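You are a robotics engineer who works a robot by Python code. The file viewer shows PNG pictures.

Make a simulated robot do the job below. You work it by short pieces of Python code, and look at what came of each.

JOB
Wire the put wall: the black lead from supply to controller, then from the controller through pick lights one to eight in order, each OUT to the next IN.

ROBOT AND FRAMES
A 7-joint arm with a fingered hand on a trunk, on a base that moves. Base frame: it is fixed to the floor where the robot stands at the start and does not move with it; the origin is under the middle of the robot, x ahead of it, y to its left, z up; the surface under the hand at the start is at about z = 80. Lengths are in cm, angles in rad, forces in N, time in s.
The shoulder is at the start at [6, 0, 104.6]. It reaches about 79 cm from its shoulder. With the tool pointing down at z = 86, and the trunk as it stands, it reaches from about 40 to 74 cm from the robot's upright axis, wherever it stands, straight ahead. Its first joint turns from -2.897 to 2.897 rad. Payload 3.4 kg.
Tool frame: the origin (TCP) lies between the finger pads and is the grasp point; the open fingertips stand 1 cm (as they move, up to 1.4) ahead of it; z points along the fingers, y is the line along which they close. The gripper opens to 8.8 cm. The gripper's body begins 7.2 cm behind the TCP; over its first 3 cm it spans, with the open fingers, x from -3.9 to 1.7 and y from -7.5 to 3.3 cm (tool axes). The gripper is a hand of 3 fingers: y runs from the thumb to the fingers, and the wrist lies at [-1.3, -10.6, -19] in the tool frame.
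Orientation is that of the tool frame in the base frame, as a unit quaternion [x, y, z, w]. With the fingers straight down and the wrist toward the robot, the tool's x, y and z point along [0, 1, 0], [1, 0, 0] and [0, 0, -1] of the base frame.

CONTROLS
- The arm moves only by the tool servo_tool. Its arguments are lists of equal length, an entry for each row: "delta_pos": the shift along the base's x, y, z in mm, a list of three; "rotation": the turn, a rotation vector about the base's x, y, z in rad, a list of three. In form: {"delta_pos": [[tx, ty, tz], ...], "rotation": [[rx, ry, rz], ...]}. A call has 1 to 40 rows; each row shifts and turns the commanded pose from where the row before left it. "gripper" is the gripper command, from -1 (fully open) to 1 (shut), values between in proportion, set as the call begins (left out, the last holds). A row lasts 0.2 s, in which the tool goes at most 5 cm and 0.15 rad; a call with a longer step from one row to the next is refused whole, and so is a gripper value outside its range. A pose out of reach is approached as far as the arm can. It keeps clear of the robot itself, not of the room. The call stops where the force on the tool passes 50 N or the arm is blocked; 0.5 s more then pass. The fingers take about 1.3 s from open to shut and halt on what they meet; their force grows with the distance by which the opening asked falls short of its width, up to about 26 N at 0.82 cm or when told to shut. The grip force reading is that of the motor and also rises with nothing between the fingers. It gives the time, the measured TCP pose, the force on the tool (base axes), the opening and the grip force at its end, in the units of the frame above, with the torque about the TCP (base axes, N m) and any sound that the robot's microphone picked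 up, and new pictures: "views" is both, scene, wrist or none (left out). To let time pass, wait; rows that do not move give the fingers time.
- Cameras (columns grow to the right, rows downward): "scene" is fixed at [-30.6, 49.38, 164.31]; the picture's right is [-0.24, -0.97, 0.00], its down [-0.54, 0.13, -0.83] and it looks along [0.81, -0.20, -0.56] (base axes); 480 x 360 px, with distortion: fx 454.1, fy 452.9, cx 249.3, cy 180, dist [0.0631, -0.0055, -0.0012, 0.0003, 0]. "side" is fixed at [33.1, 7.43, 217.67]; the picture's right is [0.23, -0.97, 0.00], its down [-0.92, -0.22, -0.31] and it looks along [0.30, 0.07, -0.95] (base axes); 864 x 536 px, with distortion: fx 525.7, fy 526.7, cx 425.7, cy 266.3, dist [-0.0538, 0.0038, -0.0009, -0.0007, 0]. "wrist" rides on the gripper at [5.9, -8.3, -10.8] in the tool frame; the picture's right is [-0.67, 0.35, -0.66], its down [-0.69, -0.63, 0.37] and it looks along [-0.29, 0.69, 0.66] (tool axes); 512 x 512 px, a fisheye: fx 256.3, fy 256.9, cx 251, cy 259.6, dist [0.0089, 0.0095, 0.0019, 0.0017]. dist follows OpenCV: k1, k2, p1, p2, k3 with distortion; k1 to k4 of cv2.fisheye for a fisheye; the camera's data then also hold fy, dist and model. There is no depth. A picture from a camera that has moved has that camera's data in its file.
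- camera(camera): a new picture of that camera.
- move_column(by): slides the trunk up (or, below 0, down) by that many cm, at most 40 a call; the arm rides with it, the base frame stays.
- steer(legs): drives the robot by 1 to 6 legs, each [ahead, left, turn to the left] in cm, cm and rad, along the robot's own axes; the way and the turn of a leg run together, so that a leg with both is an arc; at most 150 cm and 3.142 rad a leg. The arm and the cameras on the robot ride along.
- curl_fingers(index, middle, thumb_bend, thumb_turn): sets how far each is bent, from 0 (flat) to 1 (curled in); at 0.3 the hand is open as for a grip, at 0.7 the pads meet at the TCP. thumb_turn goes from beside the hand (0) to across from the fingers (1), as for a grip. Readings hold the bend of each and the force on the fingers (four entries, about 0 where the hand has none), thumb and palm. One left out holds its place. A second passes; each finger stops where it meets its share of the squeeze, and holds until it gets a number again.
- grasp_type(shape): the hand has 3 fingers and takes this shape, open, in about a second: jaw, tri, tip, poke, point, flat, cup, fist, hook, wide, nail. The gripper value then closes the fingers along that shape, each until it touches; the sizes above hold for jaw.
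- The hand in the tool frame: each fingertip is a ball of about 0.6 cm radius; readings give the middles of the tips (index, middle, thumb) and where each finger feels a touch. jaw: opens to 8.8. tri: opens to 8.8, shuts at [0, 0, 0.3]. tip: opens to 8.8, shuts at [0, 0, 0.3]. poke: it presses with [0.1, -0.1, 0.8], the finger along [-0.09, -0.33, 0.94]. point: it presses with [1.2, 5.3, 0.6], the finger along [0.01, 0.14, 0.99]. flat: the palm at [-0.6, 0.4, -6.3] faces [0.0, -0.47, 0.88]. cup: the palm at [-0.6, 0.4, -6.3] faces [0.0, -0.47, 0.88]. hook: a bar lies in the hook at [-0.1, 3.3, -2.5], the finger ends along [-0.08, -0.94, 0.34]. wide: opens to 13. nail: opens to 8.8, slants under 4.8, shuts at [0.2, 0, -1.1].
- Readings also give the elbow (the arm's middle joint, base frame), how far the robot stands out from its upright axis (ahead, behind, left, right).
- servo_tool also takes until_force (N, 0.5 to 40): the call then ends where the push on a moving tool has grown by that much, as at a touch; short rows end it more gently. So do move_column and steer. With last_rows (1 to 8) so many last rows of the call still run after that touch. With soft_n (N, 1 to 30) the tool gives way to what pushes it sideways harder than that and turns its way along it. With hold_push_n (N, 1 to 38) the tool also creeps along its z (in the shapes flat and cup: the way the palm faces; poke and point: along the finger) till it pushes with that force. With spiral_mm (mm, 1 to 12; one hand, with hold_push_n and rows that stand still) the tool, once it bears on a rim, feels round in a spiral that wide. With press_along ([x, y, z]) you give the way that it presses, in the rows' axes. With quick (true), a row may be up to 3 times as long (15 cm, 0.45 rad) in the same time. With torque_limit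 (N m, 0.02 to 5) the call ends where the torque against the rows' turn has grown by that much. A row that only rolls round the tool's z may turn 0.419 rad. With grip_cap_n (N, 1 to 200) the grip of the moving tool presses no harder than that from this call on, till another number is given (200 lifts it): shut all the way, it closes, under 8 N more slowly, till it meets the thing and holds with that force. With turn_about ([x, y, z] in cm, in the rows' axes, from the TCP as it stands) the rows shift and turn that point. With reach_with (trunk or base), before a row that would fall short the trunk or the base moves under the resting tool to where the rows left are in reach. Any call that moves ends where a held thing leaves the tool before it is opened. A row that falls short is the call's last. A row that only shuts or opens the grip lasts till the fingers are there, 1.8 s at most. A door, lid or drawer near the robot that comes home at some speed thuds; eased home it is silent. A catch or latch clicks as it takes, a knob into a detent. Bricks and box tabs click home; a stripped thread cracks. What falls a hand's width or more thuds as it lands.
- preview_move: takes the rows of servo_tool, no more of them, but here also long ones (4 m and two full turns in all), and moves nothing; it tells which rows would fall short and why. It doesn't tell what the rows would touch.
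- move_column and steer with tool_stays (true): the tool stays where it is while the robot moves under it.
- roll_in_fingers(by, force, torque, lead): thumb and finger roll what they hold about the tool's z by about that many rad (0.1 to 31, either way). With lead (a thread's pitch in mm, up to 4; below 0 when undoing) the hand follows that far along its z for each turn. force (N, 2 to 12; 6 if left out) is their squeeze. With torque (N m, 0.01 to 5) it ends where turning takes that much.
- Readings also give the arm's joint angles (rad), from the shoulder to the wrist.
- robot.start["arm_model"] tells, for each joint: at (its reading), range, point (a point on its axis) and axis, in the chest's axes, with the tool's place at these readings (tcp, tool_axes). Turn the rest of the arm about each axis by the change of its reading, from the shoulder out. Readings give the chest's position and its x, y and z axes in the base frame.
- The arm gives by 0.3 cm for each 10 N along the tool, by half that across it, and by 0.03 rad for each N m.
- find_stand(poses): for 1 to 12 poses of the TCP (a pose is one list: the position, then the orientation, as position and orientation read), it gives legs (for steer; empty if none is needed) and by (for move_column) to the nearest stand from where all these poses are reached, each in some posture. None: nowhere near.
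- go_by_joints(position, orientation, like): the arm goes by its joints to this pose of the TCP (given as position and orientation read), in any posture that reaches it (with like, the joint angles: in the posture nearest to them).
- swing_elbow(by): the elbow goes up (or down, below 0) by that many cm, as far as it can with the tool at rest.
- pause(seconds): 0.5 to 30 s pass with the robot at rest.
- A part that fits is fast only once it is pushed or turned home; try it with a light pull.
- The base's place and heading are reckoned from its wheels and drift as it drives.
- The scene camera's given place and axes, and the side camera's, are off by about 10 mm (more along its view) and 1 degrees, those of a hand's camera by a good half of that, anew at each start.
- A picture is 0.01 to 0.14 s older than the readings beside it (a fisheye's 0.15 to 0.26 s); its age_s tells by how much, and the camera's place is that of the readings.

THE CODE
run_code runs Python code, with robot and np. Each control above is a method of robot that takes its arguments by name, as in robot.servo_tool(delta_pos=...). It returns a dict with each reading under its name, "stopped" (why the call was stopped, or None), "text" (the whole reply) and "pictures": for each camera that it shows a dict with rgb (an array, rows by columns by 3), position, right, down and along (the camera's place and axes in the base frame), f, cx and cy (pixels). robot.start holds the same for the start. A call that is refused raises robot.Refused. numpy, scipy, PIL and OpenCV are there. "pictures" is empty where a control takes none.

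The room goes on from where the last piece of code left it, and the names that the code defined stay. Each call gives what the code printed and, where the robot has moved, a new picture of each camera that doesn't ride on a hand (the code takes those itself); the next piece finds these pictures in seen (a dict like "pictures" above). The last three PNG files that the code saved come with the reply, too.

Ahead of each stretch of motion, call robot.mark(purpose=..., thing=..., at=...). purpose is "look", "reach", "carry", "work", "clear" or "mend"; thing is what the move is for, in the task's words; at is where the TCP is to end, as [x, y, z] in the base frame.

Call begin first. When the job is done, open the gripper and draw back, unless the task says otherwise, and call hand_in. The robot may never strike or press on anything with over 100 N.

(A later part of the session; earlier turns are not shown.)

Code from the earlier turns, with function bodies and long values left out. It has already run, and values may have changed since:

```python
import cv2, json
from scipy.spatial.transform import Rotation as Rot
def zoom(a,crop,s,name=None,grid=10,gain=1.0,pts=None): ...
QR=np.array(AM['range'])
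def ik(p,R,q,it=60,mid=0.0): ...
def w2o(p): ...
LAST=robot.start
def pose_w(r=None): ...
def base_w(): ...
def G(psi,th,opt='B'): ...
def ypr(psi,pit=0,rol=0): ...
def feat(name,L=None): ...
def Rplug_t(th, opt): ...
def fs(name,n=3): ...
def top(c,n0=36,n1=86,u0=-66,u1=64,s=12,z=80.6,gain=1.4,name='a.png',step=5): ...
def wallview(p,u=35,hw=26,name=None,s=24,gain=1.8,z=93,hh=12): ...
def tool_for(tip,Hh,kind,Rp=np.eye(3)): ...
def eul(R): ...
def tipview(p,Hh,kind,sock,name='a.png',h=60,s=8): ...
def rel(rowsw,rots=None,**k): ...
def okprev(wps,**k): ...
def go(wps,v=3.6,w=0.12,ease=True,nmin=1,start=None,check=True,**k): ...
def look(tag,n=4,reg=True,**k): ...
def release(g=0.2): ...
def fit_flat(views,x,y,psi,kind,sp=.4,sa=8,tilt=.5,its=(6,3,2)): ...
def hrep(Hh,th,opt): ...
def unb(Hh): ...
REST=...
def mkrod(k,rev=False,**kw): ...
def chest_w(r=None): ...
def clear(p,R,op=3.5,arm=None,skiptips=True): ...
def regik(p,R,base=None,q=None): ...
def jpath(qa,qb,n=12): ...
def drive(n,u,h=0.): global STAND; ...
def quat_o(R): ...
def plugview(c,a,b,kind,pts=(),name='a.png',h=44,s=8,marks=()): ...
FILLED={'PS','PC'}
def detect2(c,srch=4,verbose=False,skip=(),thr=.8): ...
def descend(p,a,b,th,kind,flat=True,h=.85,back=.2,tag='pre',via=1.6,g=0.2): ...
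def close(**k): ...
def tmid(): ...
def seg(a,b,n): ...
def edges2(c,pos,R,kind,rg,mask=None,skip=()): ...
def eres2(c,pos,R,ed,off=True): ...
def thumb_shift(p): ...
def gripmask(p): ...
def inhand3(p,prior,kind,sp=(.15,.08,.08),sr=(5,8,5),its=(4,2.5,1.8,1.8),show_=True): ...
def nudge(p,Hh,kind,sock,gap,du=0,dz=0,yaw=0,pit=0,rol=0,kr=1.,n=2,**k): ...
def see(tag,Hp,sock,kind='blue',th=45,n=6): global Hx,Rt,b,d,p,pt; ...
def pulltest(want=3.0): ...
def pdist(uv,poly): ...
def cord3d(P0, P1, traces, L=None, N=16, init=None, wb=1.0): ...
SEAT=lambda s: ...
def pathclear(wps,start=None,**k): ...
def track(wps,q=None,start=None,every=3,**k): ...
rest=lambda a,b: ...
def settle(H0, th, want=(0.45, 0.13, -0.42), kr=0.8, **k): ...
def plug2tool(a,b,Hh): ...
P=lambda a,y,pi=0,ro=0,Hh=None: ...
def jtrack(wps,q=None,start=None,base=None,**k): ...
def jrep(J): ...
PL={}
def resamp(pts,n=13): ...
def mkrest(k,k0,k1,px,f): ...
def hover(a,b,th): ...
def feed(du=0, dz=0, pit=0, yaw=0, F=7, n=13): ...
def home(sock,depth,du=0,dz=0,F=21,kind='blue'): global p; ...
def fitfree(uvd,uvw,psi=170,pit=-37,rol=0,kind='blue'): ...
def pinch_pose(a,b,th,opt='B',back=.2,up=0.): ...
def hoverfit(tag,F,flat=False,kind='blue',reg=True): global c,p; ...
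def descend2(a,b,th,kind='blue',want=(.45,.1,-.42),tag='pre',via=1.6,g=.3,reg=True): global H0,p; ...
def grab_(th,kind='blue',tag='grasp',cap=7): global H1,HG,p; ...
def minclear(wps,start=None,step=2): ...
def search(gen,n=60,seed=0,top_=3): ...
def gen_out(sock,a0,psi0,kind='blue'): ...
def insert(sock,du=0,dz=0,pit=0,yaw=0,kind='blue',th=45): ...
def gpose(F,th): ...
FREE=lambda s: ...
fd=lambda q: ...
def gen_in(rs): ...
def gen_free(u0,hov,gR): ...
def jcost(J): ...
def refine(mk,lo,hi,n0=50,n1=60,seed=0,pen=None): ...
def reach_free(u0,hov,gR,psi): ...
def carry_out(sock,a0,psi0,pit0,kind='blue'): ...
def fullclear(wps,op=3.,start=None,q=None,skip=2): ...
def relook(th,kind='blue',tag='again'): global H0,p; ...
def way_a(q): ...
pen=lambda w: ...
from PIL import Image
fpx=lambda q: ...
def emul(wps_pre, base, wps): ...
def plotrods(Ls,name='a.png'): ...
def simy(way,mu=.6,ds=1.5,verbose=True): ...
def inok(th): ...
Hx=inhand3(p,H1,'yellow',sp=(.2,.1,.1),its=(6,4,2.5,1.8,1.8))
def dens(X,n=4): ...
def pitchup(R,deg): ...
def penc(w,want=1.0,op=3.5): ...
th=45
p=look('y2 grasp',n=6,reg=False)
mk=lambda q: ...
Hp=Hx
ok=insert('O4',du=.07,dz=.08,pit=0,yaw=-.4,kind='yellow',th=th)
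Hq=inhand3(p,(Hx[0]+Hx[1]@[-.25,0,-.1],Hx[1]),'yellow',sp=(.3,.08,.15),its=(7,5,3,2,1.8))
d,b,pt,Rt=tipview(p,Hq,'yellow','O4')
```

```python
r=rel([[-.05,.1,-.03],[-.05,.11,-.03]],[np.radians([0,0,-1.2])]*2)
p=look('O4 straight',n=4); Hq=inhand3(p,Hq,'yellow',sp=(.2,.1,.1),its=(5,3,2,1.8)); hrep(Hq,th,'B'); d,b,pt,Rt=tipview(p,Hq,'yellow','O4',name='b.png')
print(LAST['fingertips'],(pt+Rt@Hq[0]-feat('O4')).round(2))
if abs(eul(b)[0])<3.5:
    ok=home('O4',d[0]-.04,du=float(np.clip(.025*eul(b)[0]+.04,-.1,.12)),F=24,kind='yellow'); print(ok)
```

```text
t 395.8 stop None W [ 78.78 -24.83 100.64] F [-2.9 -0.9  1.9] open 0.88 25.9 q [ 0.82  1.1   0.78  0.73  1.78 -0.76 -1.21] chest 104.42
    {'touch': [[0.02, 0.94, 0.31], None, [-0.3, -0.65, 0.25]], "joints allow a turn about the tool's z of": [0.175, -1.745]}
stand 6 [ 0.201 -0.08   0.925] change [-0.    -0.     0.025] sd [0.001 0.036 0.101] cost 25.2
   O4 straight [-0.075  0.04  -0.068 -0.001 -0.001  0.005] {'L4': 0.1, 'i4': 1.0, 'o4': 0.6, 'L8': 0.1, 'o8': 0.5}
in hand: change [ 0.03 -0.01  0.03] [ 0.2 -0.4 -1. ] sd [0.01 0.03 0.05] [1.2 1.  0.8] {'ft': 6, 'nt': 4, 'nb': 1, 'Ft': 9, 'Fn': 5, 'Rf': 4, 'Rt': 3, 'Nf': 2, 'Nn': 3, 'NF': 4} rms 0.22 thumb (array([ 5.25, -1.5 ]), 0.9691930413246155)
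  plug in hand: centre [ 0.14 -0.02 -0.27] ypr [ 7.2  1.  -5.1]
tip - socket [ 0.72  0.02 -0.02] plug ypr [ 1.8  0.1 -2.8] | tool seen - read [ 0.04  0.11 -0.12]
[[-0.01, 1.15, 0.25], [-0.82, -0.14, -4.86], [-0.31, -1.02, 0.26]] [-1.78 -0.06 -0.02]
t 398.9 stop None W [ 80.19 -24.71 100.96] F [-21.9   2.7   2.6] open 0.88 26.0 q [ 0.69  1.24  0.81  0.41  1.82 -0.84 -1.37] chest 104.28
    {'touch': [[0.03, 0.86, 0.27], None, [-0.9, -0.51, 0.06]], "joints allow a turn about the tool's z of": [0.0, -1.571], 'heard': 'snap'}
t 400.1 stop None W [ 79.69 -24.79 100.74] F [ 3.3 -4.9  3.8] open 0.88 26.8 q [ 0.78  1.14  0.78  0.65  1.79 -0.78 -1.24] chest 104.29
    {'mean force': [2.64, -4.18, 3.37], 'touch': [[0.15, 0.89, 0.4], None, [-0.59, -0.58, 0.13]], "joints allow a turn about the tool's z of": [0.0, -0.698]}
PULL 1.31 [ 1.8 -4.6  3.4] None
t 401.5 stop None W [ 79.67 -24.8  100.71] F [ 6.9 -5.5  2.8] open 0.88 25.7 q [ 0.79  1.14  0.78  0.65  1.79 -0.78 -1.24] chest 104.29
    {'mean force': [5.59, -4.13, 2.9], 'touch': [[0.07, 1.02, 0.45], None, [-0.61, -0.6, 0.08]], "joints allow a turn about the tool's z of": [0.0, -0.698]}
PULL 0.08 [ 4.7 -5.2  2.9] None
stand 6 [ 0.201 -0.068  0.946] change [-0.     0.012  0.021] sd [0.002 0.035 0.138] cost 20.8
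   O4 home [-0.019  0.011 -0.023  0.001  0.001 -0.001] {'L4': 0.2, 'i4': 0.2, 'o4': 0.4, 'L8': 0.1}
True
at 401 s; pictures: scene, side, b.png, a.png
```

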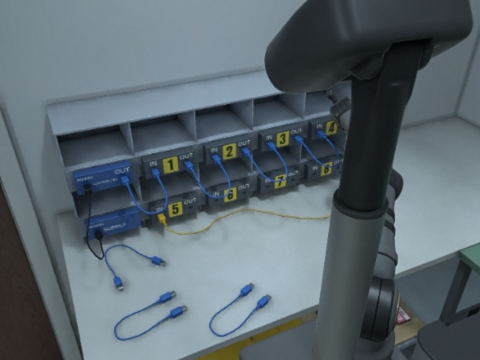

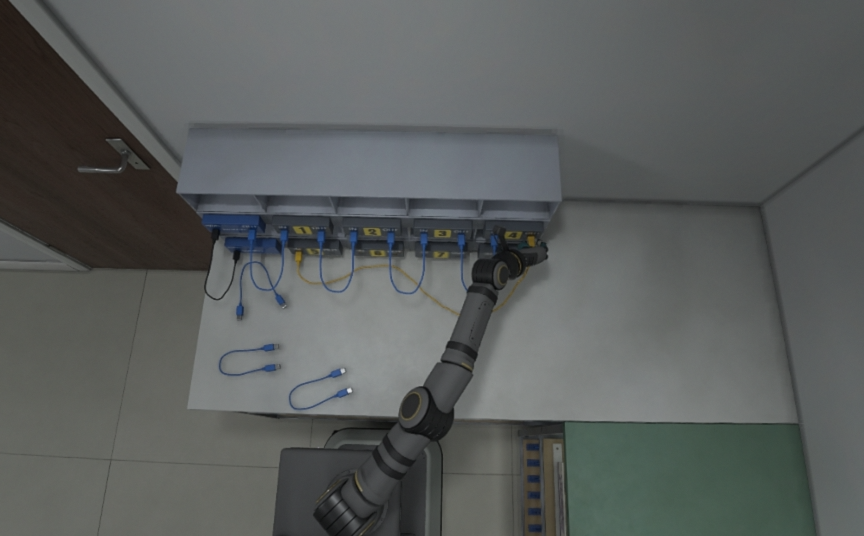

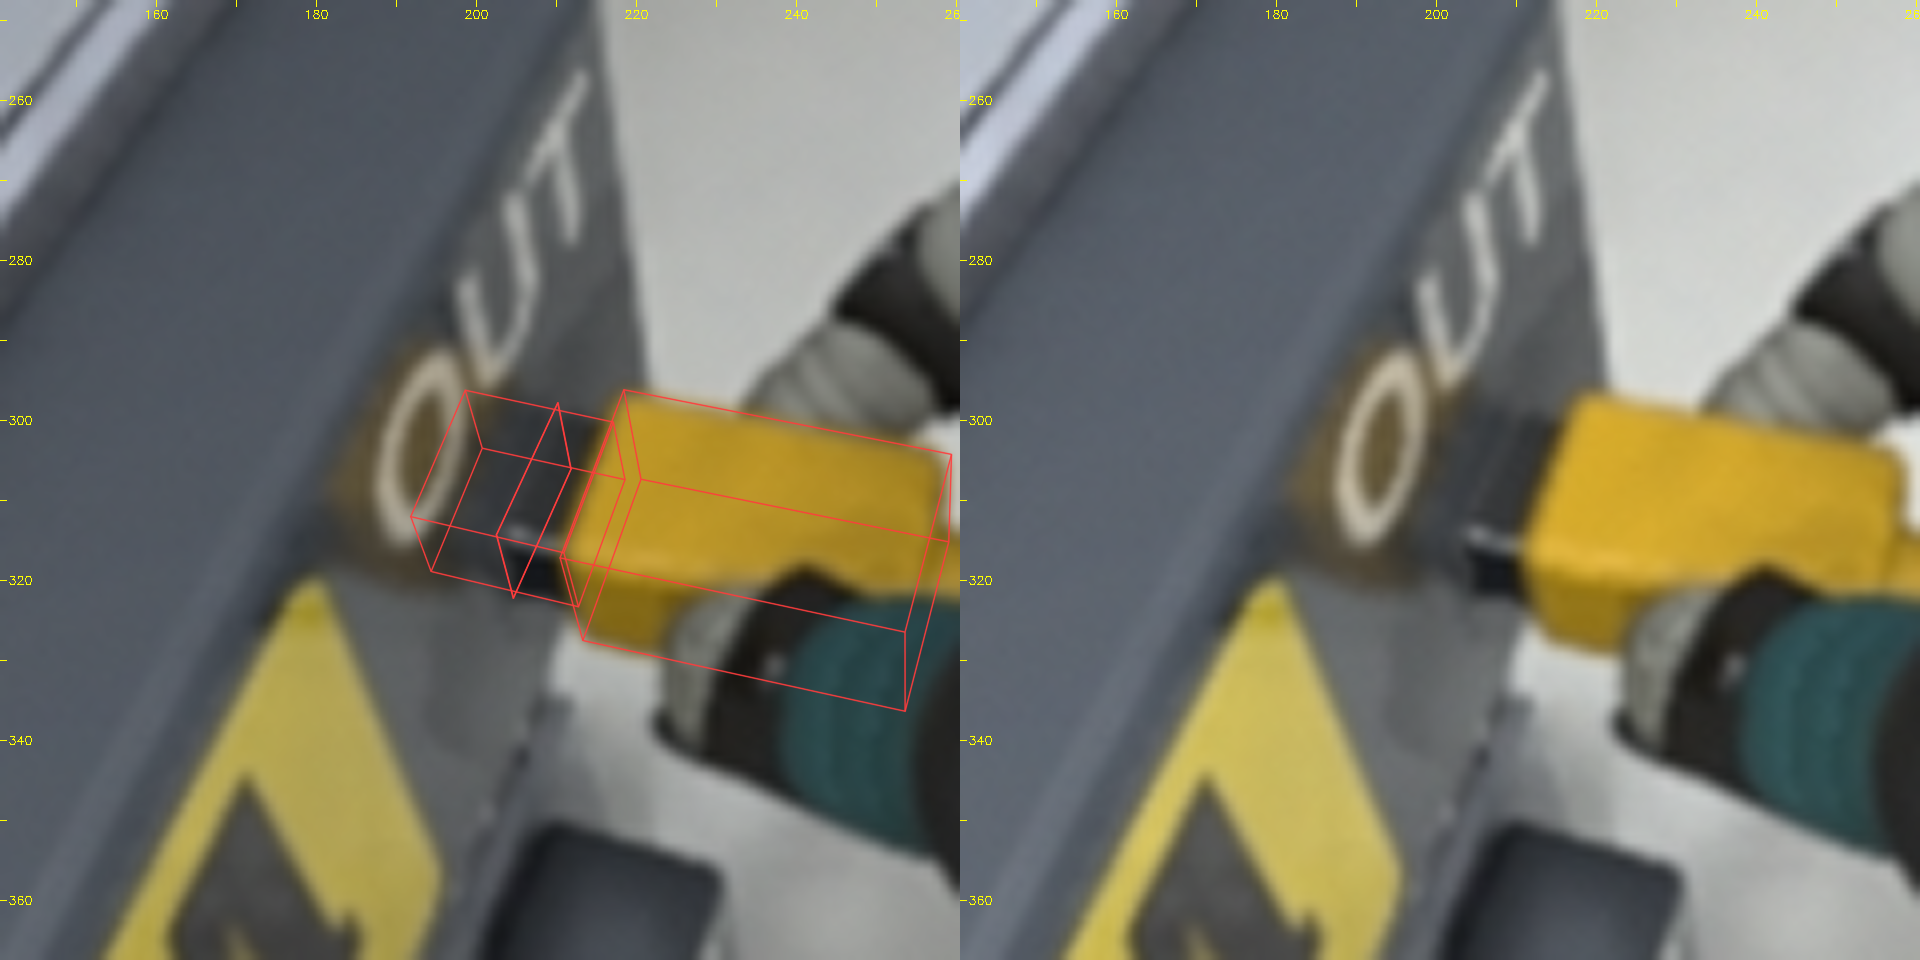

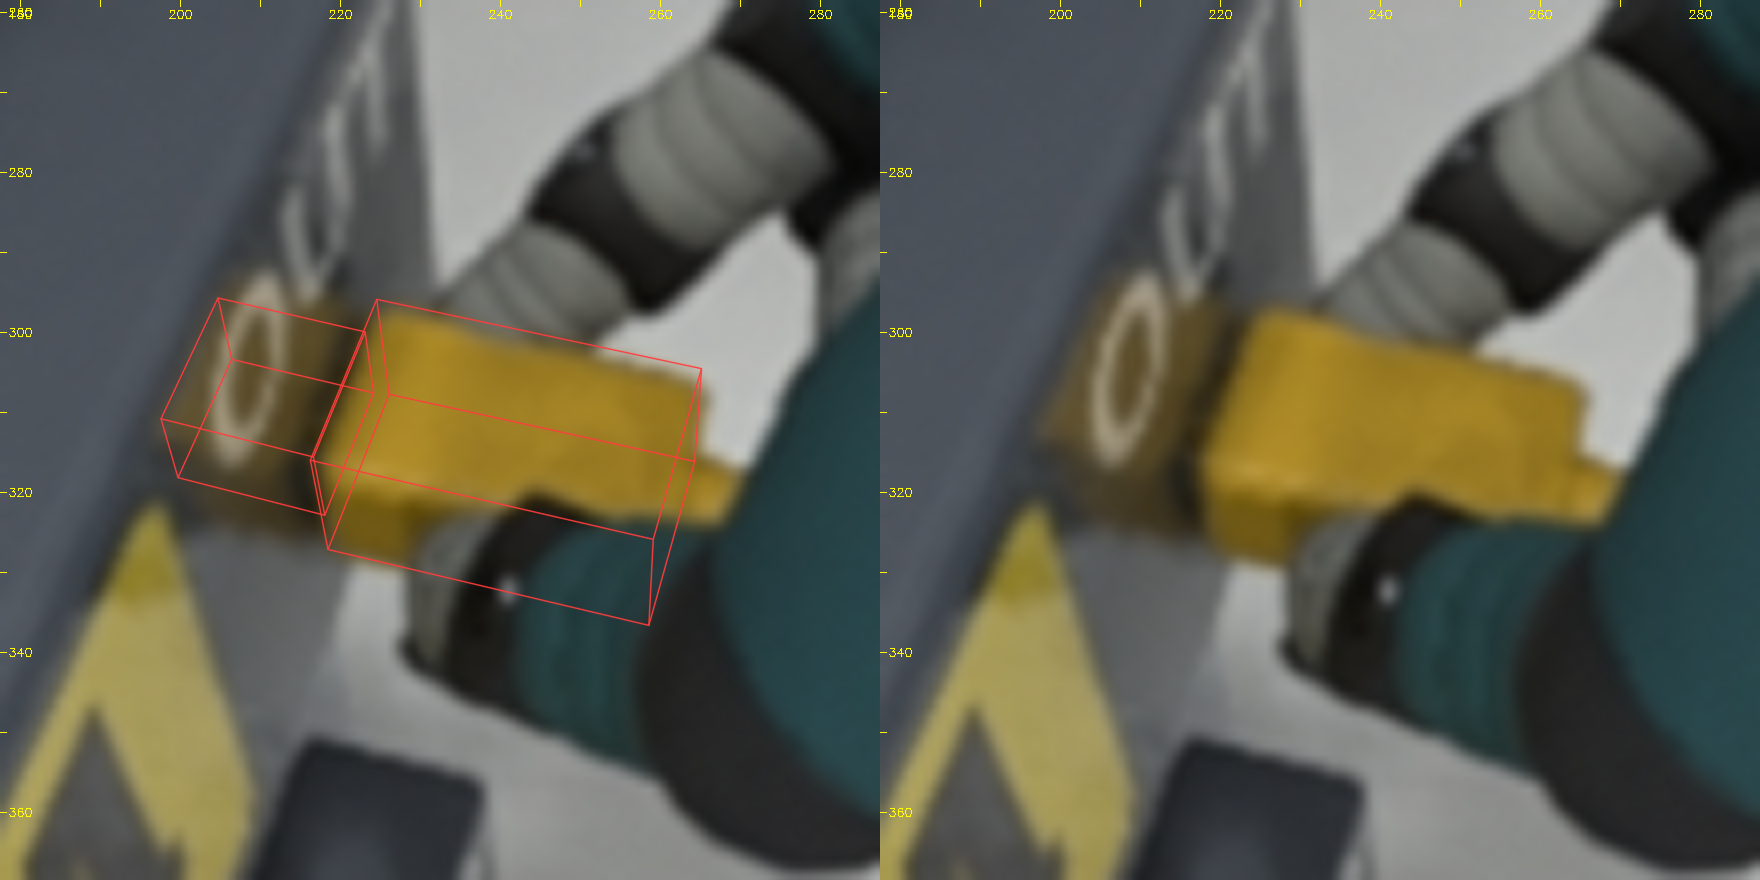

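```python
cp,cR=chest_w(); print(cp)
def bestik(pp,RR,base,h=0.,n=14,seed=0):
    rs=np.random.RandomState(seed); Rz=Rot.from_euler('z',h).as_matrix(); pc=Rz.T@(np.array(pp)-np.array(base)); Rr=Rz.T@RR; sols=[]
    for i in range(n):
        qq=np.array([rs.uniform(-1,1.5),rs.uniform(.3,1.5),rs.uniform(-1.2,1.2),rs.uniform(.8,2.2),rs.uniform(-1.5,1.5),rs.uniform(-1.8,1.),rs.uniform(-2,2)])
        qq,e,pts=ik(pc,Rr,qq,60,mid=.15)
        if e<.1: sols.append((np.minimum(qq-QR[:,0],QR[:,1]-qq).min(),qq,pts[3]))
    sols.sort(key=lambda t:-t[0]); return sols
for k in ('g2','g1','f2','f1'):
  for u0 in (15.2,25,35,45):
    gp_,gR_=gpose(PL[k],60); s_=bestik(gp_,gR_,(13,u0,104.4),n=8); wr=np.linalg.norm(gp_+gR_@[-1.3,-10.6,-19]-[19,u0,104.4])
    print(k,u0,'wr',wr.round(1),[(round(m,2),qq.round(1).tolist(),el.round(0).tolist()) for m,qq,el in s_[:1]],len(s_))
```

```text
[ 13.029  15.077 104.29 ]
g2 15.2 wr 41.0 [(np.float64(0.53), [-0.9, 0.9, -0.1, 1.8, -0.4, 1.5, -2.2], [21.0, 17.0, 12.0])] 3
g2 25 wr 35.4 [(np.float64(0.5), [-0.7, 0.9, -0.2, 2.1, -0.6, 1.3, -2.2], [23.0, 14.0, 14.0])] 3
g2 35 wr 32.0 [(np.float64(0.35), [-0.6, 0.9, -0.3, 2.2, -0.8, 1.0, -2.2], [25.0, 11.0, 15.0])] 5
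g2 45 wr 31.5 [(np.float64(0.33), [-0.4, 0.9, -0.5, 2.2, -1.0, 0.8, -2.2], [27.0, 8.0, 13.0])] 6
g1 15.2 wr 46.4 [] 0
g1 25 wr 41.1 [(np.float64(0.6), [-0.7, 1.0, -0.2, 1.8, -0.5, 1.4, -2.3], [25.0, 14.0, 12.0])] 3
g1 35 wr 37.7 [(np.float64(0.6), [-0.5, 0.9, -0.2, 2.0, -0.7, 1.2, -2.3], [26.0, 10.0, 13.0])] 4
g1 45 wr 36.7 [(np.float64(0.56), [-0.2, 0.9, -0.3, 2.0, -1.0, 1.1, -2.3], [28.0, 4.0, 14.0])] 4
f2 15.2 wr 61.2 [] 0
f2 25 wr 54.5 [] 0
f2 35 wr 48.8 [(np.float64(0.26), [-0.6, 1.1, -0.0, 1.4, -0.4, 1.7, -2.2], [27.0, 14.0, 8.0])] 1
f2 45 wr 44.6 [(np.float64(0.47), [-0.5, 1.0, -0.1, 1.6, -0.5, 1.5, -2.3], [28.0, 10.0, 11.0])] 4
f1 15.2 wr 65.3 [] 0
f1 25 wr 58.9 [] 0
f1 35 wr 53.6 [] 0
f1 45 wr 49.6 [(np.float64(0.33), [-0.4, 1.2, -0.1, 1.3, -0.5, 1.7, -2.4], [29.0, 10.0, 7.0])] 3
at 401 s; pictures: none, as the robot has not moved
```

```python
p0,R0=pose_w()
pre=[(p0+[-2.5,0.3,2.6],None),(p0+[-6,2,4.5],None)]
Jp=jtrack(pre); jrep(Jp)
def seq(wl,base,q,start):
    out=[]
    for w in wl:
        J=jtrack(w,q=q,start=start,base=base); out.append(J); q=J['q']; start=(np.array(w[-1][0],float),[R for _,R in w if R is not None][-1] if any(R is not None for _,R in w) else start[1])
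    return out
def Hn(th): Rn=Rplug_t(th,'B'); return (Rn@np.array([.48,.1,-.38]),Rn)
for u0 in (15.1,25,32,38,45):
    base=(13,u0,104.3); st=(pre[-1][0]+[0,u0-15.1,0],R0)
    for k,sock in (('g2','I6'),('f2','I7')):
        gp_,gR_=gpose(PL[k],60); hv=gp_+gR_@[1.6,-1.8,-3.6]+[0,0,.8]
        wl=[[(hv,gR_),(gp_,None)],[P([58,feat(sock)[1]+3,90],-20,0,0,Hn(60)),tool_for(feat(sock)-[1.2,0,0],Hn(60),'blue')]]
        Js=seq(wl,base,Jp['q'],st); print(u0,k)
        for J in Js: print('   ',end=''); jrep(J)
```

```text
n 5 len 0.72 vmax 0.16 lim 0.62 err 0.01 q [ 1.04  0.78  0.82  1.18  1.81 -0.73 -1.05] elbow z min 10.0
15.1 g2
   n 28 len 4.22 vmax 0.2 lim 0.04 err 0.01 q [-0.15  1.14  0.69  1.81  2.23 -1.82  1.42] elbow z min 9.0
   n 15 len 2.06 vmax 0.11 lim 0.15 err 0.0 q [ 0.1   0.99  0.53  1.65  1.09 -1.23  0.48] elbow z min 9.0
15.1 f2
   n 36 len 6.1 vmax 0.31 lim 0.03 err 10.0 q [-0.74  1.37  0.29  0.8   2.73 -1.97  1.2 ] elbow z min 2.0
   n 20 len 3.95 vmax 0.29 lim 0.03 err 5.85 q [-0.16  0.87 -0.28  1.76  0.94 -0.64  0.93] elbow z min 3.0
25 g2
   n 24 len 4.01 vmax 0.21 lim 0.19 err 0.01 q [ 0.12  1.04  0.66  2.07  2.05 -1.71  1.38] elbow z min 11.0
   n 15 len 2.13 vmax 0.12 lim 0.24 err 0.0 q [ 0.34  0.94  0.51  1.76  0.91 -1.09  0.52] elbow z min 12.0
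25 f2
   n 31 len 5.52 vmax 0.21 lim 0.03 err 3.48 q [-0.69  1.32  0.06  0.97  2.83 -1.98  1.05] elbow z min 3.0
   n 20 len 4.29 vmax 0.25 lim 0.03 err 0.01 q [-0.02  0.95 -0.41  1.66  0.6  -0.51  1.21] elbow z min 4.0
32 g2
   n 21 len 3.85 vmax 0.23 lim 0.22 err 0.01 q [ 0.32  0.98  0.62  2.19  1.88 -1.66  1.33] elbow z min 12.0
   n 15 len 2.17 vmax 0.14 lim 0.14 err 0.0 q [ 0.5   0.93  0.5   1.76  0.78 -0.98  0.54] elbow z min 13.0
32 f2
   n 27 len 4.43 vmax 0.2 lim 0.02 err 0.01 q [-0.54  1.19  0.11  1.26  2.72 -1.84  1.05] elbow z min 7.0
   n 20 len 4.2 vmax 0.21 lim 0.14 err 0.0 q [ 0.21  1.   -0.33  1.51  0.39 -0.46  1.27] elbow z min 8.0
38 g2
   n 19 len 3.69 vmax 0.24 lim 0.16 err 0.01 q [ 0.5   0.95  0.57  2.24  1.71 -1.62  1.26] elbow z min 13.0
   n 15 len 2.19 vmax 0.15 lim 0.11 err 0.0 q [ 0.62  0.94  0.48  1.72  0.67 -0.87  0.54] elbow z min 13.0
38 f2
   n 24 len 3.91 vmax 0.21 lim 0.02 err 0.01 q [-0.15  1.17  0.47  1.46  2.39 -1.85  1.21] elbow z min 7.0
   n 20 len 3.95 vmax 0.19 lim 0.16 err 0.0 q [ 0.62  1.05  0.06  1.33  0.34 -0.43  0.93] elbow z min 9.0
45 g2
   n 16 len 3.49 vmax 0.27 lim 0.15 err 0.01 q [ 0.69  0.92  0.52  2.24  1.51 -1.56  1.15] elbow z min 14.0
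   n 15 len 2.19 vmax 0.16 lim 0.13 err 0.0 q [ 0.74  0.99  0.46  1.61  0.55 -0.73  0.54] elbow z min 12.0
45 f2
   n 21 len 3.58 vmax 0.23 lim 0.04 err 0.01 q [ 0.14  1.16  0.6   1.62  2.17 -1.85  1.23] elbow z min 8.0
   n 20 len 3.98 vmax 0.21 lim 0.16 err 0.01 q [ 0.81  1.23  0.24  1.01  0.29 -0.27  0.75] elbow z min 6.0
at 401 s; pictures: none, as the robot has not moved
```

```python
cs=fs('side',6)
im=top(cs,38,84,14,60,s=26,name='a.png')
for k in ('f1','f2','g1','g2'):
    a,b,eds,x,sd,rms=fit_flat([(cs,None)],PL[k][0][0],PL[k][0][1],eul(PL[k][1])[0],'blue',sp=.6,sa=10,its=(3,2,1.5)); print(k,a.round(2),eul(b)[0].round(1),'| old',PL[k][0].round(2),eul(PL[k][1])[0].round(1))
for k,v in (('d1',(68.3,40.2,-145)),('d2',(65.2,51,184))):
    a,b,eds,x,sd,rms=fit_flat([(cs,None)],*v,'blue',sp=.6,sa=10,its=(3,2,1.5)); print(k,a.round(2),eul(b)[0].round(1),rms); PL[k]=(a,b)
print({k:(v[0][[0,-1]].round(1).tolist(),v[1:]) for k,v in REST.items()})
```

```text
f1 [55.34 41.71 80.68] -78.4 | old [55.5  41.6  80.68] -83.0
f2 [50.01 40.78 80.68] -79.3 | old [50.2  40.8  80.68] -83.0
g1 [49.14 23.37 80.68] -68.7 | old [49.15 23.36 80.68] -68.5
g2 [44.19 21.26 80.68] -65.3 | old [44.19 21.26 80.68] -65.6
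d1 [68.14 40.01 80.68] -144.0 0.537354448051311
d2 [65.11 50.86 80.68] -177.2 0.48892865072499575
{'e': ([[59.2, 32.9], [54.6, 30.1]], (124, 122)), 'b': ([[69.8, 5.5], [74.0, 8.7]], (np.float64(-53.36396114626089), np.float64(-51.341646487686845))), 'a': ([[77.1, 20.6], [72.5, 23.4]], (np.float64(60.45653360166083), np.float64(61.543460065063265))), 'c': ([[58.5, -4.0], [61.2, 0.7]], (np.float64(-31.570857277812934), np.float64(-34.06204465640486))), 'y': ([[45.2, 10.4], [73.7, -62.1]], (np.float64(24.847730706809017), np.float64(22.132731129988006)))}
at 401 s; pictures: a.png
```

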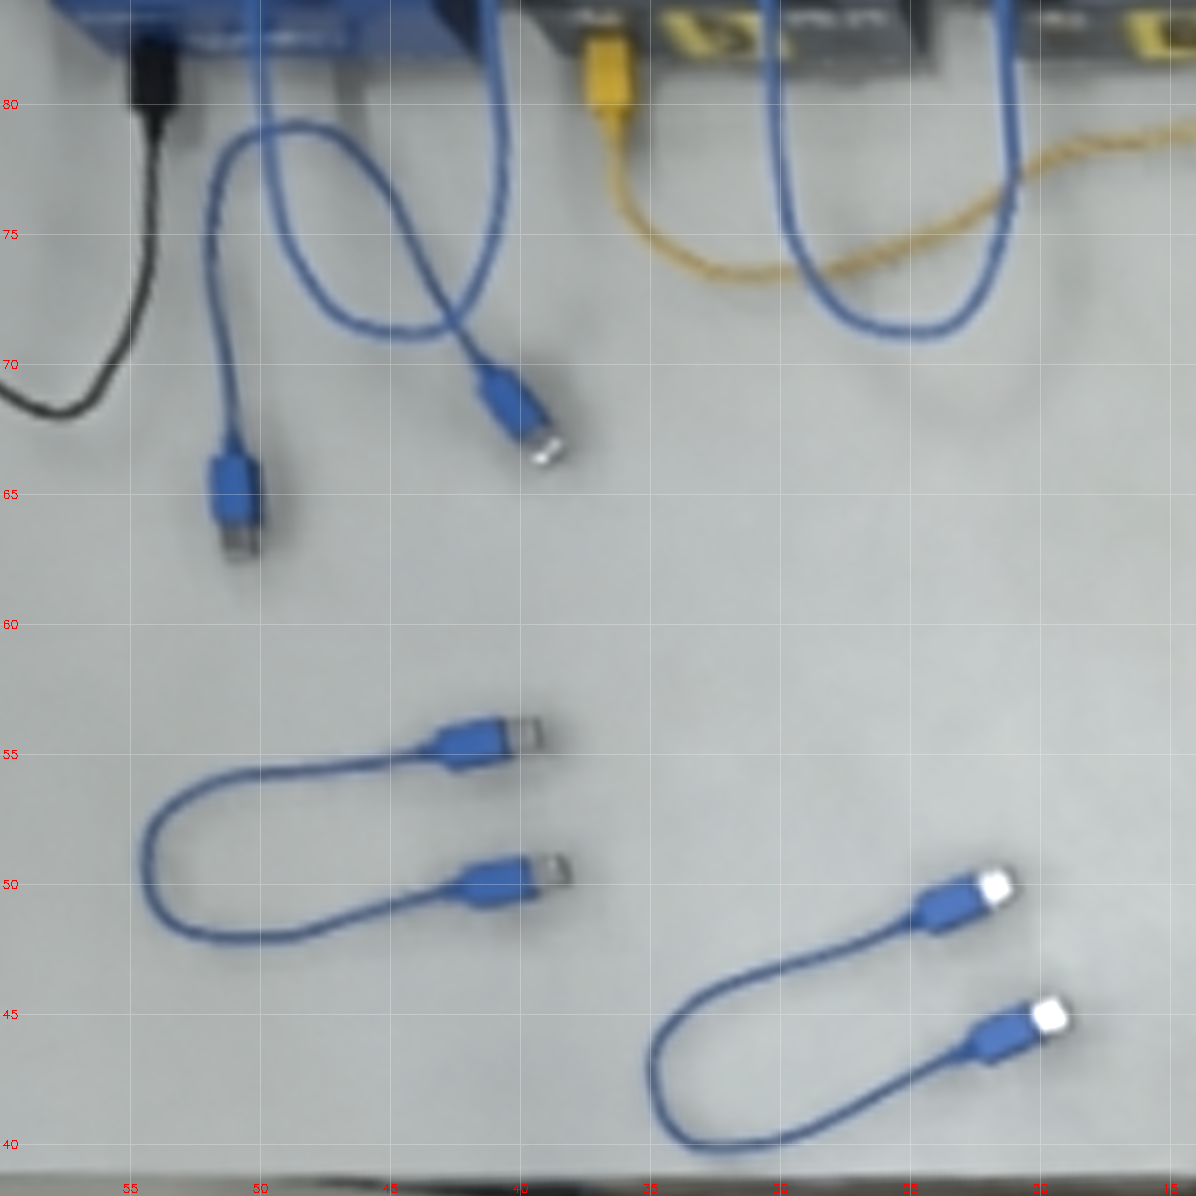

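```python
fpx=lambda q:np.array([84-q[1]/26,60-q[0]/26])
for k in ('f1','f2'): PL[k]=(PL[k][0]*[1,1,1]+[-.15,0,0],ypr(np.radians(-81.5)))
mkrest('f','f2','f1',[(410,898),(360,912),(300,932),(240,938),(190,932),(157,908),(147,865),(155,825),(185,795),(235,777),(300,770),(380,762)],fpx)
mkrest('g','g2','g1',[(930,1068),(870,1100),(810,1132),(750,1147),(700,1145),(665,1120),(653,1070),(668,1025),(710,995),(770,972),(830,953),(885,932)],fpx)
def plotrods(Ls,name='a.png',u0=-30,u1=62,n0=38,s=16):
    im=top(cs,n0,86,u0,u1,s=s,name=None); cols=[(255,0,0),(0,160,0),(0,0,255),(255,0,255),(0,170,170),(0,0,0)]
    for i,nd in enumerate(Ls):
        nd=np.vstack([nd,nd[-1]+(nd[-1]-nd[-2])*1.0]); qq=np.c_[(u1-nd[:,1])*s,(86-nd[:,0])*s].astype(np.int32); cv2.polylines(im,[qq],False,cols[i%6],2); cv2.polylines(im,[qq[-2:]],False,cols[i%6],8)
    Image.fromarray(im).save(name)
def simr(k,way,mu=.6,ds=1.,rev=False,**kw):
    rd=mkrod(k,rev=rev,mu=mu,**kw); out=[]; way=[(rd.c0,rd.psi0)]+way
    for w0,w1 in zip(way[:-1],way[1:]):
        rd.path([w0,w1],ds=ds,verbose=False); out.append(rd.nd.copy())
    return rd,out
end=lambda u:[([72,u,84.8],0),([79.4,u,85.3],0)]
cands={'low':[([50.5,39,85],-72),([57,27,87],-35),([66,19.5,85.5],-5)],
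'mid':[([50.5,39,86],-72),([55,28,93],-35),([63,19.5,88],0)],
'high':[([50.5,39,87],-72),([53,31,100],-40),([58,22,98],0),([65,18.5,87],0)],
'right':[([50.5,39,85],-75),([54,24,87],-50),([62,15,86],-5)],
'fwd':[([51,39.5,86],-70),([60,33,88],-25),([68,22,85.5],-5)]}
Ls=[]
for nm,w in cands.items():
    for mu in (.35,.7,1.):
        rd,o=simr('f',w+end(18.3),mu); f_=rd.free(); print(nm,mu,f_[0].round(1),f_[1].round(0))
        if mu==.7: Ls.append(o[-1])
plotrods(Ls)
```

```text
len 27.5
len 27.5
low 0.35 [61.1 32.1 80.7] [111.  -0.  -0.]
low 0.7 [60.  34.  80.7] [118.  -0.  -0.]
low 1.0 [59.7 34.9 80.7] [120.  -0.  -0.]
mid 0.35 [60.5 31.6 80.7] [114.  -0.  -0.]
mid 0.7 [60.  33.9 80.7] [118.  -0.  -0.]
mid 1.0 [59.5 34.8 80.7] [121.  -0.  -0.]
high 0.35 [58.7 30.  80.7] [122.  -0.  -0.]
high 0.7 [58.4 32.5 80.7] [124.  -0.  -0.]
high 1.0 [58.4 33.8 80.7] [125.  -0.  -0.]
right 0.35 [59.3 30.5 80.7] [119.  -0.  -0.]
right 0.7 [59.  33.1 80.7] [122.  -0.  -0.]
right 1.0 [59.1 34.4 80.7] [123.  -0.  -0.]
fwd 0.35 [61.5 32.4 80.7] [109.  -0.  -0.]
fwd 0.7 [60.2 34.1 80.7] [117.  -0.  -0.]
fwd 1.0 [59.8 35.1 80.7] [120.  -0.  -0.]
at 401 s; pictures: a.png
```

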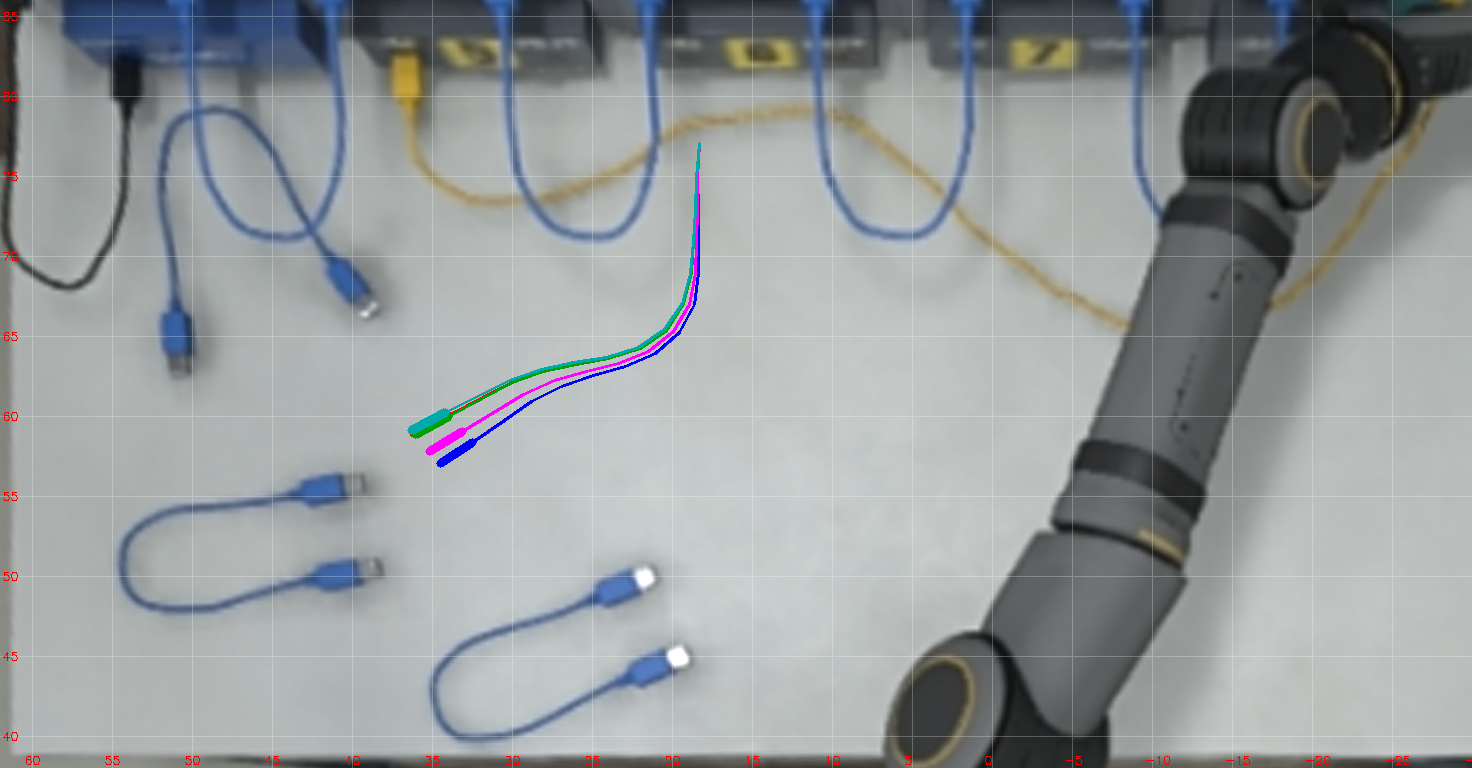

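```python
th=60; Hh=Hn(th)
for u0 in (36,39,42,45):
    base=(13,u0,104.3); st=(pre[-1][0]+[0,u0-15.1,0],R0)
    gp_,gR_=gpose(PL['f2'],th); hv=gp_+gR_@[1.6,-1.8,-3.6]+[0,0,.8]
    Ff=(np.array([60,33,80.68]),ypr(np.radians(118))); gp2,gR2=gpose(Ff,th); hv2=gp2+gR2@[1.6,-1.8,-3.6]+[0,0,.8]
    tI=tool_for(feat('I6')+[1.2,0,0],Hh,'blue'); tO=tool_for(feat('O5')+[1.2,0,0],Hh,'blue')
    wl=[[([62,u0-20,100],G(-20,45)),(hv,gR_),(gp_,None)],
        [P([50.5,39,85],-72,0,0,Hh),P([57,27,87],-35,0,0,Hh),P([66,19.5,85.5],-5,0,0,Hh),P([72,18.3,84.8],0,0,0,Hh),tI],
        [(tI[0]+[-8.5,0,1.3],G(0,72)),([63,23,88],G(55,62)),(hv2,gR2),(gp2,None)],
        [P([60.5,32.5,84],105,0,0,Hh),P([63,29,86],50,0,0,Hh),P([70,26.5,84.8],5,0,0,Hh),tO]]
    print(u0)
    for J in seq(wl,base,Jp['q'],st): print('   ',end=''); jrep(J)
```

```text
36
   n 19 len 4.49 vmax 0.22 lim 0.04 err 0.01 q [-0.24  1.17  0.42  1.43  2.44 -1.85  1.19] elbow z min 7.0
   n 17 len 3.31 vmax 0.22 lim 0.16 err 0.0 q [ 0.2   0.92  0.04  1.61  0.86 -0.7   0.71] elbow z min 9.0
   n 24 len 4.09 vmax 0.2 lim 0.33 err 0.01 q [ 0.45  1.13 -0.11  1.38 -1.96 -1.47  1.82] elbow z min 8.0
   n 22 len 4.18 vmax 0.22 lim 0.21 err 0.0 q [ 0.07  0.9   0.11  1.64  1.03 -0.83  0.63] elbow z min 9.0
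39
   n 19 len 4.29 vmax 0.22 lim 0.04 err 0.01 q [-0.08  1.17  0.53  1.51  2.32 -1.85  1.23] elbow z min 8.0
   n 17 len 3.3 vmax 0.21 lim 0.15 err 0.0 q [ 0.37  0.94  0.17  1.58  0.77 -0.71  0.66] elbow z min 9.0
   n 24 len 4.22 vmax 0.2 lim 0.4 err 0.01 q [ 0.6   1.18  0.03  1.27 -2.12 -1.46  1.89] elbow z min 7.0
   n 22 len 4.31 vmax 0.22 lim 0.25 err 0.0 q [ 0.26  0.92  0.26  1.64  0.91 -0.86  0.58] elbow z min 8.0
42
   n 19 len 4.12 vmax 0.21 lim 0.04 err 0.01 q [ 0.05  1.17  0.6   1.58  2.22 -1.86  1.25] elbow z min 8.0
   n 17 len 3.32 vmax 0.2 lim 0.15 err 0.0 q [ 0.49  0.97  0.25  1.54  0.7  -0.69  0.61] elbow z min 9.0
   n 24 len 4.38 vmax 0.2 lim 0.45 err 0.01 q [ 0.71  1.24  0.13  1.15 -2.25 -1.48  1.96] elbow z min 5.0
   n 22 len 4.48 vmax 0.22 lim 0.31 err 0.0 q [ 0.4   0.95  0.35  1.63  0.82 -0.86  0.54] elbow z min 6.0
45
   n 19 len 3.98 vmax 0.2 lim 0.04 err 0.01 q [ 0.16  1.17  0.64  1.64  2.13 -1.86  1.25] elbow z min 8.0
   n 17 len 3.34 vmax 0.2 lim 0.14 err 0.0 q [ 0.59  1.01  0.3   1.48  0.64 -0.65  0.58] elbow z min 9.0
   n 24 len 4.59 vmax 0.21 lim 0.4 err 0.01 q [ 0.79  1.32  0.21  1.   -2.36 -1.53  2.03] elbow z min 3.0
   n 22 len 4.7 vmax 0.24 lim 0.37 err 0.01 q [ 0.52  0.98  0.42  1.6   0.75 -0.84  0.51] elbow z min 4.0
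at 401 s; pictures: none, as the robot has not moved
```

```python
p0,R0=pose_w()
w=[(p0+[-2.5,0.3,2.6],None),(p0+[-6,2,4.5],None)]
robot.mark(purpose='clear',thing='yellow plug in light four OUT',at=[float(v) for v in w2o(w[-1][0])])
release(0.2)
go(w,v=2.6,gripper=0.1)
p=look('O4 left',n=4); POK4=p
gp,gR=gpose(PL['f2'],th)
robot.mark(purpose='reach',thing='blue lead for lights five and six',at=[float(v) for v in w2o(gp)])
drive(12.6,40.5,0.)
p=look('stand7'); print(base_w(),pose_w()[0])
wallview(POK4,u=-20,hw=10,name='b.png',s=40,z=98,hh=6)
cs=fs('side',6); _=top(cs,38,86,-32,62,s=18); csc=fs('scene',6); Image.fromarray(zoom(csc['flt'],(130,110,370,290),7,gain=1.3)).save('c.png')
```

```text
t 403.9 stop None W [ 79.67 -24.65 100.89] F [ 0.3 -0.7 -0.4] open 3.56 0.1 q [ 0.79  1.14  0.78  0.65  1.79 -0.78 -1.24] chest 104.28
    {'mean force': [1.34, -0.23, 0.09], "joints allow a turn about the tool's z of": [0.0, -0.698]}
t 405.6 stop None W [ 73.65 -22.64 104.78] F [-0.6  0.4 -0.3] open 3.92 0.0 q [ 1.04  0.78  0.81  1.2   1.79 -0.71 -1.03] chest 104.34
    {"joints allow a turn about the tool's z of": [0.524, -0.524]}
   err [-0.01  0.14 -0.43] [-0.42  0.06  0.45]
stand 6 [ 0.201 -0.088  0.953] change [ 0.    -0.02   0.006] sd [0.002 0.035 0.135] cost 22.7
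   O4 left [ 0.175 -0.05  -0.055 -0.001 -0.002 -0.   ] {'L4': 0.2, 'i4': 0.3, 'o4': 0.2, 'O7': 0.2, 'L8': 0.1, 'i8': 0.3, 'o8': 0.2, 'I8': 0.7, 'O8': 0.6}
leg [-0.57 25.4  -0.  ]
t 407.5 stop None W [ 72.61   1.83 104.92] F [-0.  -0.2  1. ] open 3.92 0.0 q [ 1.04  0.78  0.81  1.2   1.8  -0.71 -1.03] chest 104.32
stand 7 [ 0.201 -0.001  0.341] change [ 0.     0.087 -0.612] sd [0.003 0.111 0.218] cost 3.4
   stand7 [ 0.     0.002  0.051 -0.003  0.001 -0.   ] {'o2': 0.1, 'L3': 0.3, 'i3': 0.2, 'o3': 0.1, 'i4': 0.2, 'o4': 0.1, 'L6': 0.1, 'I6': 0.3, 'L7': 0.4, 'i7': 0.2, 'o7': 0.4, 'I7': 0.4, 'i8': 0.1}
(np.float64(12.311930768127288), np.float64(40.66887356898798), np.float64(-0.0093261610097857)) [ 72.644   2.432 104.92 ]
at 407 s; pictures: scene, side, b.png, a.png, c.png
```

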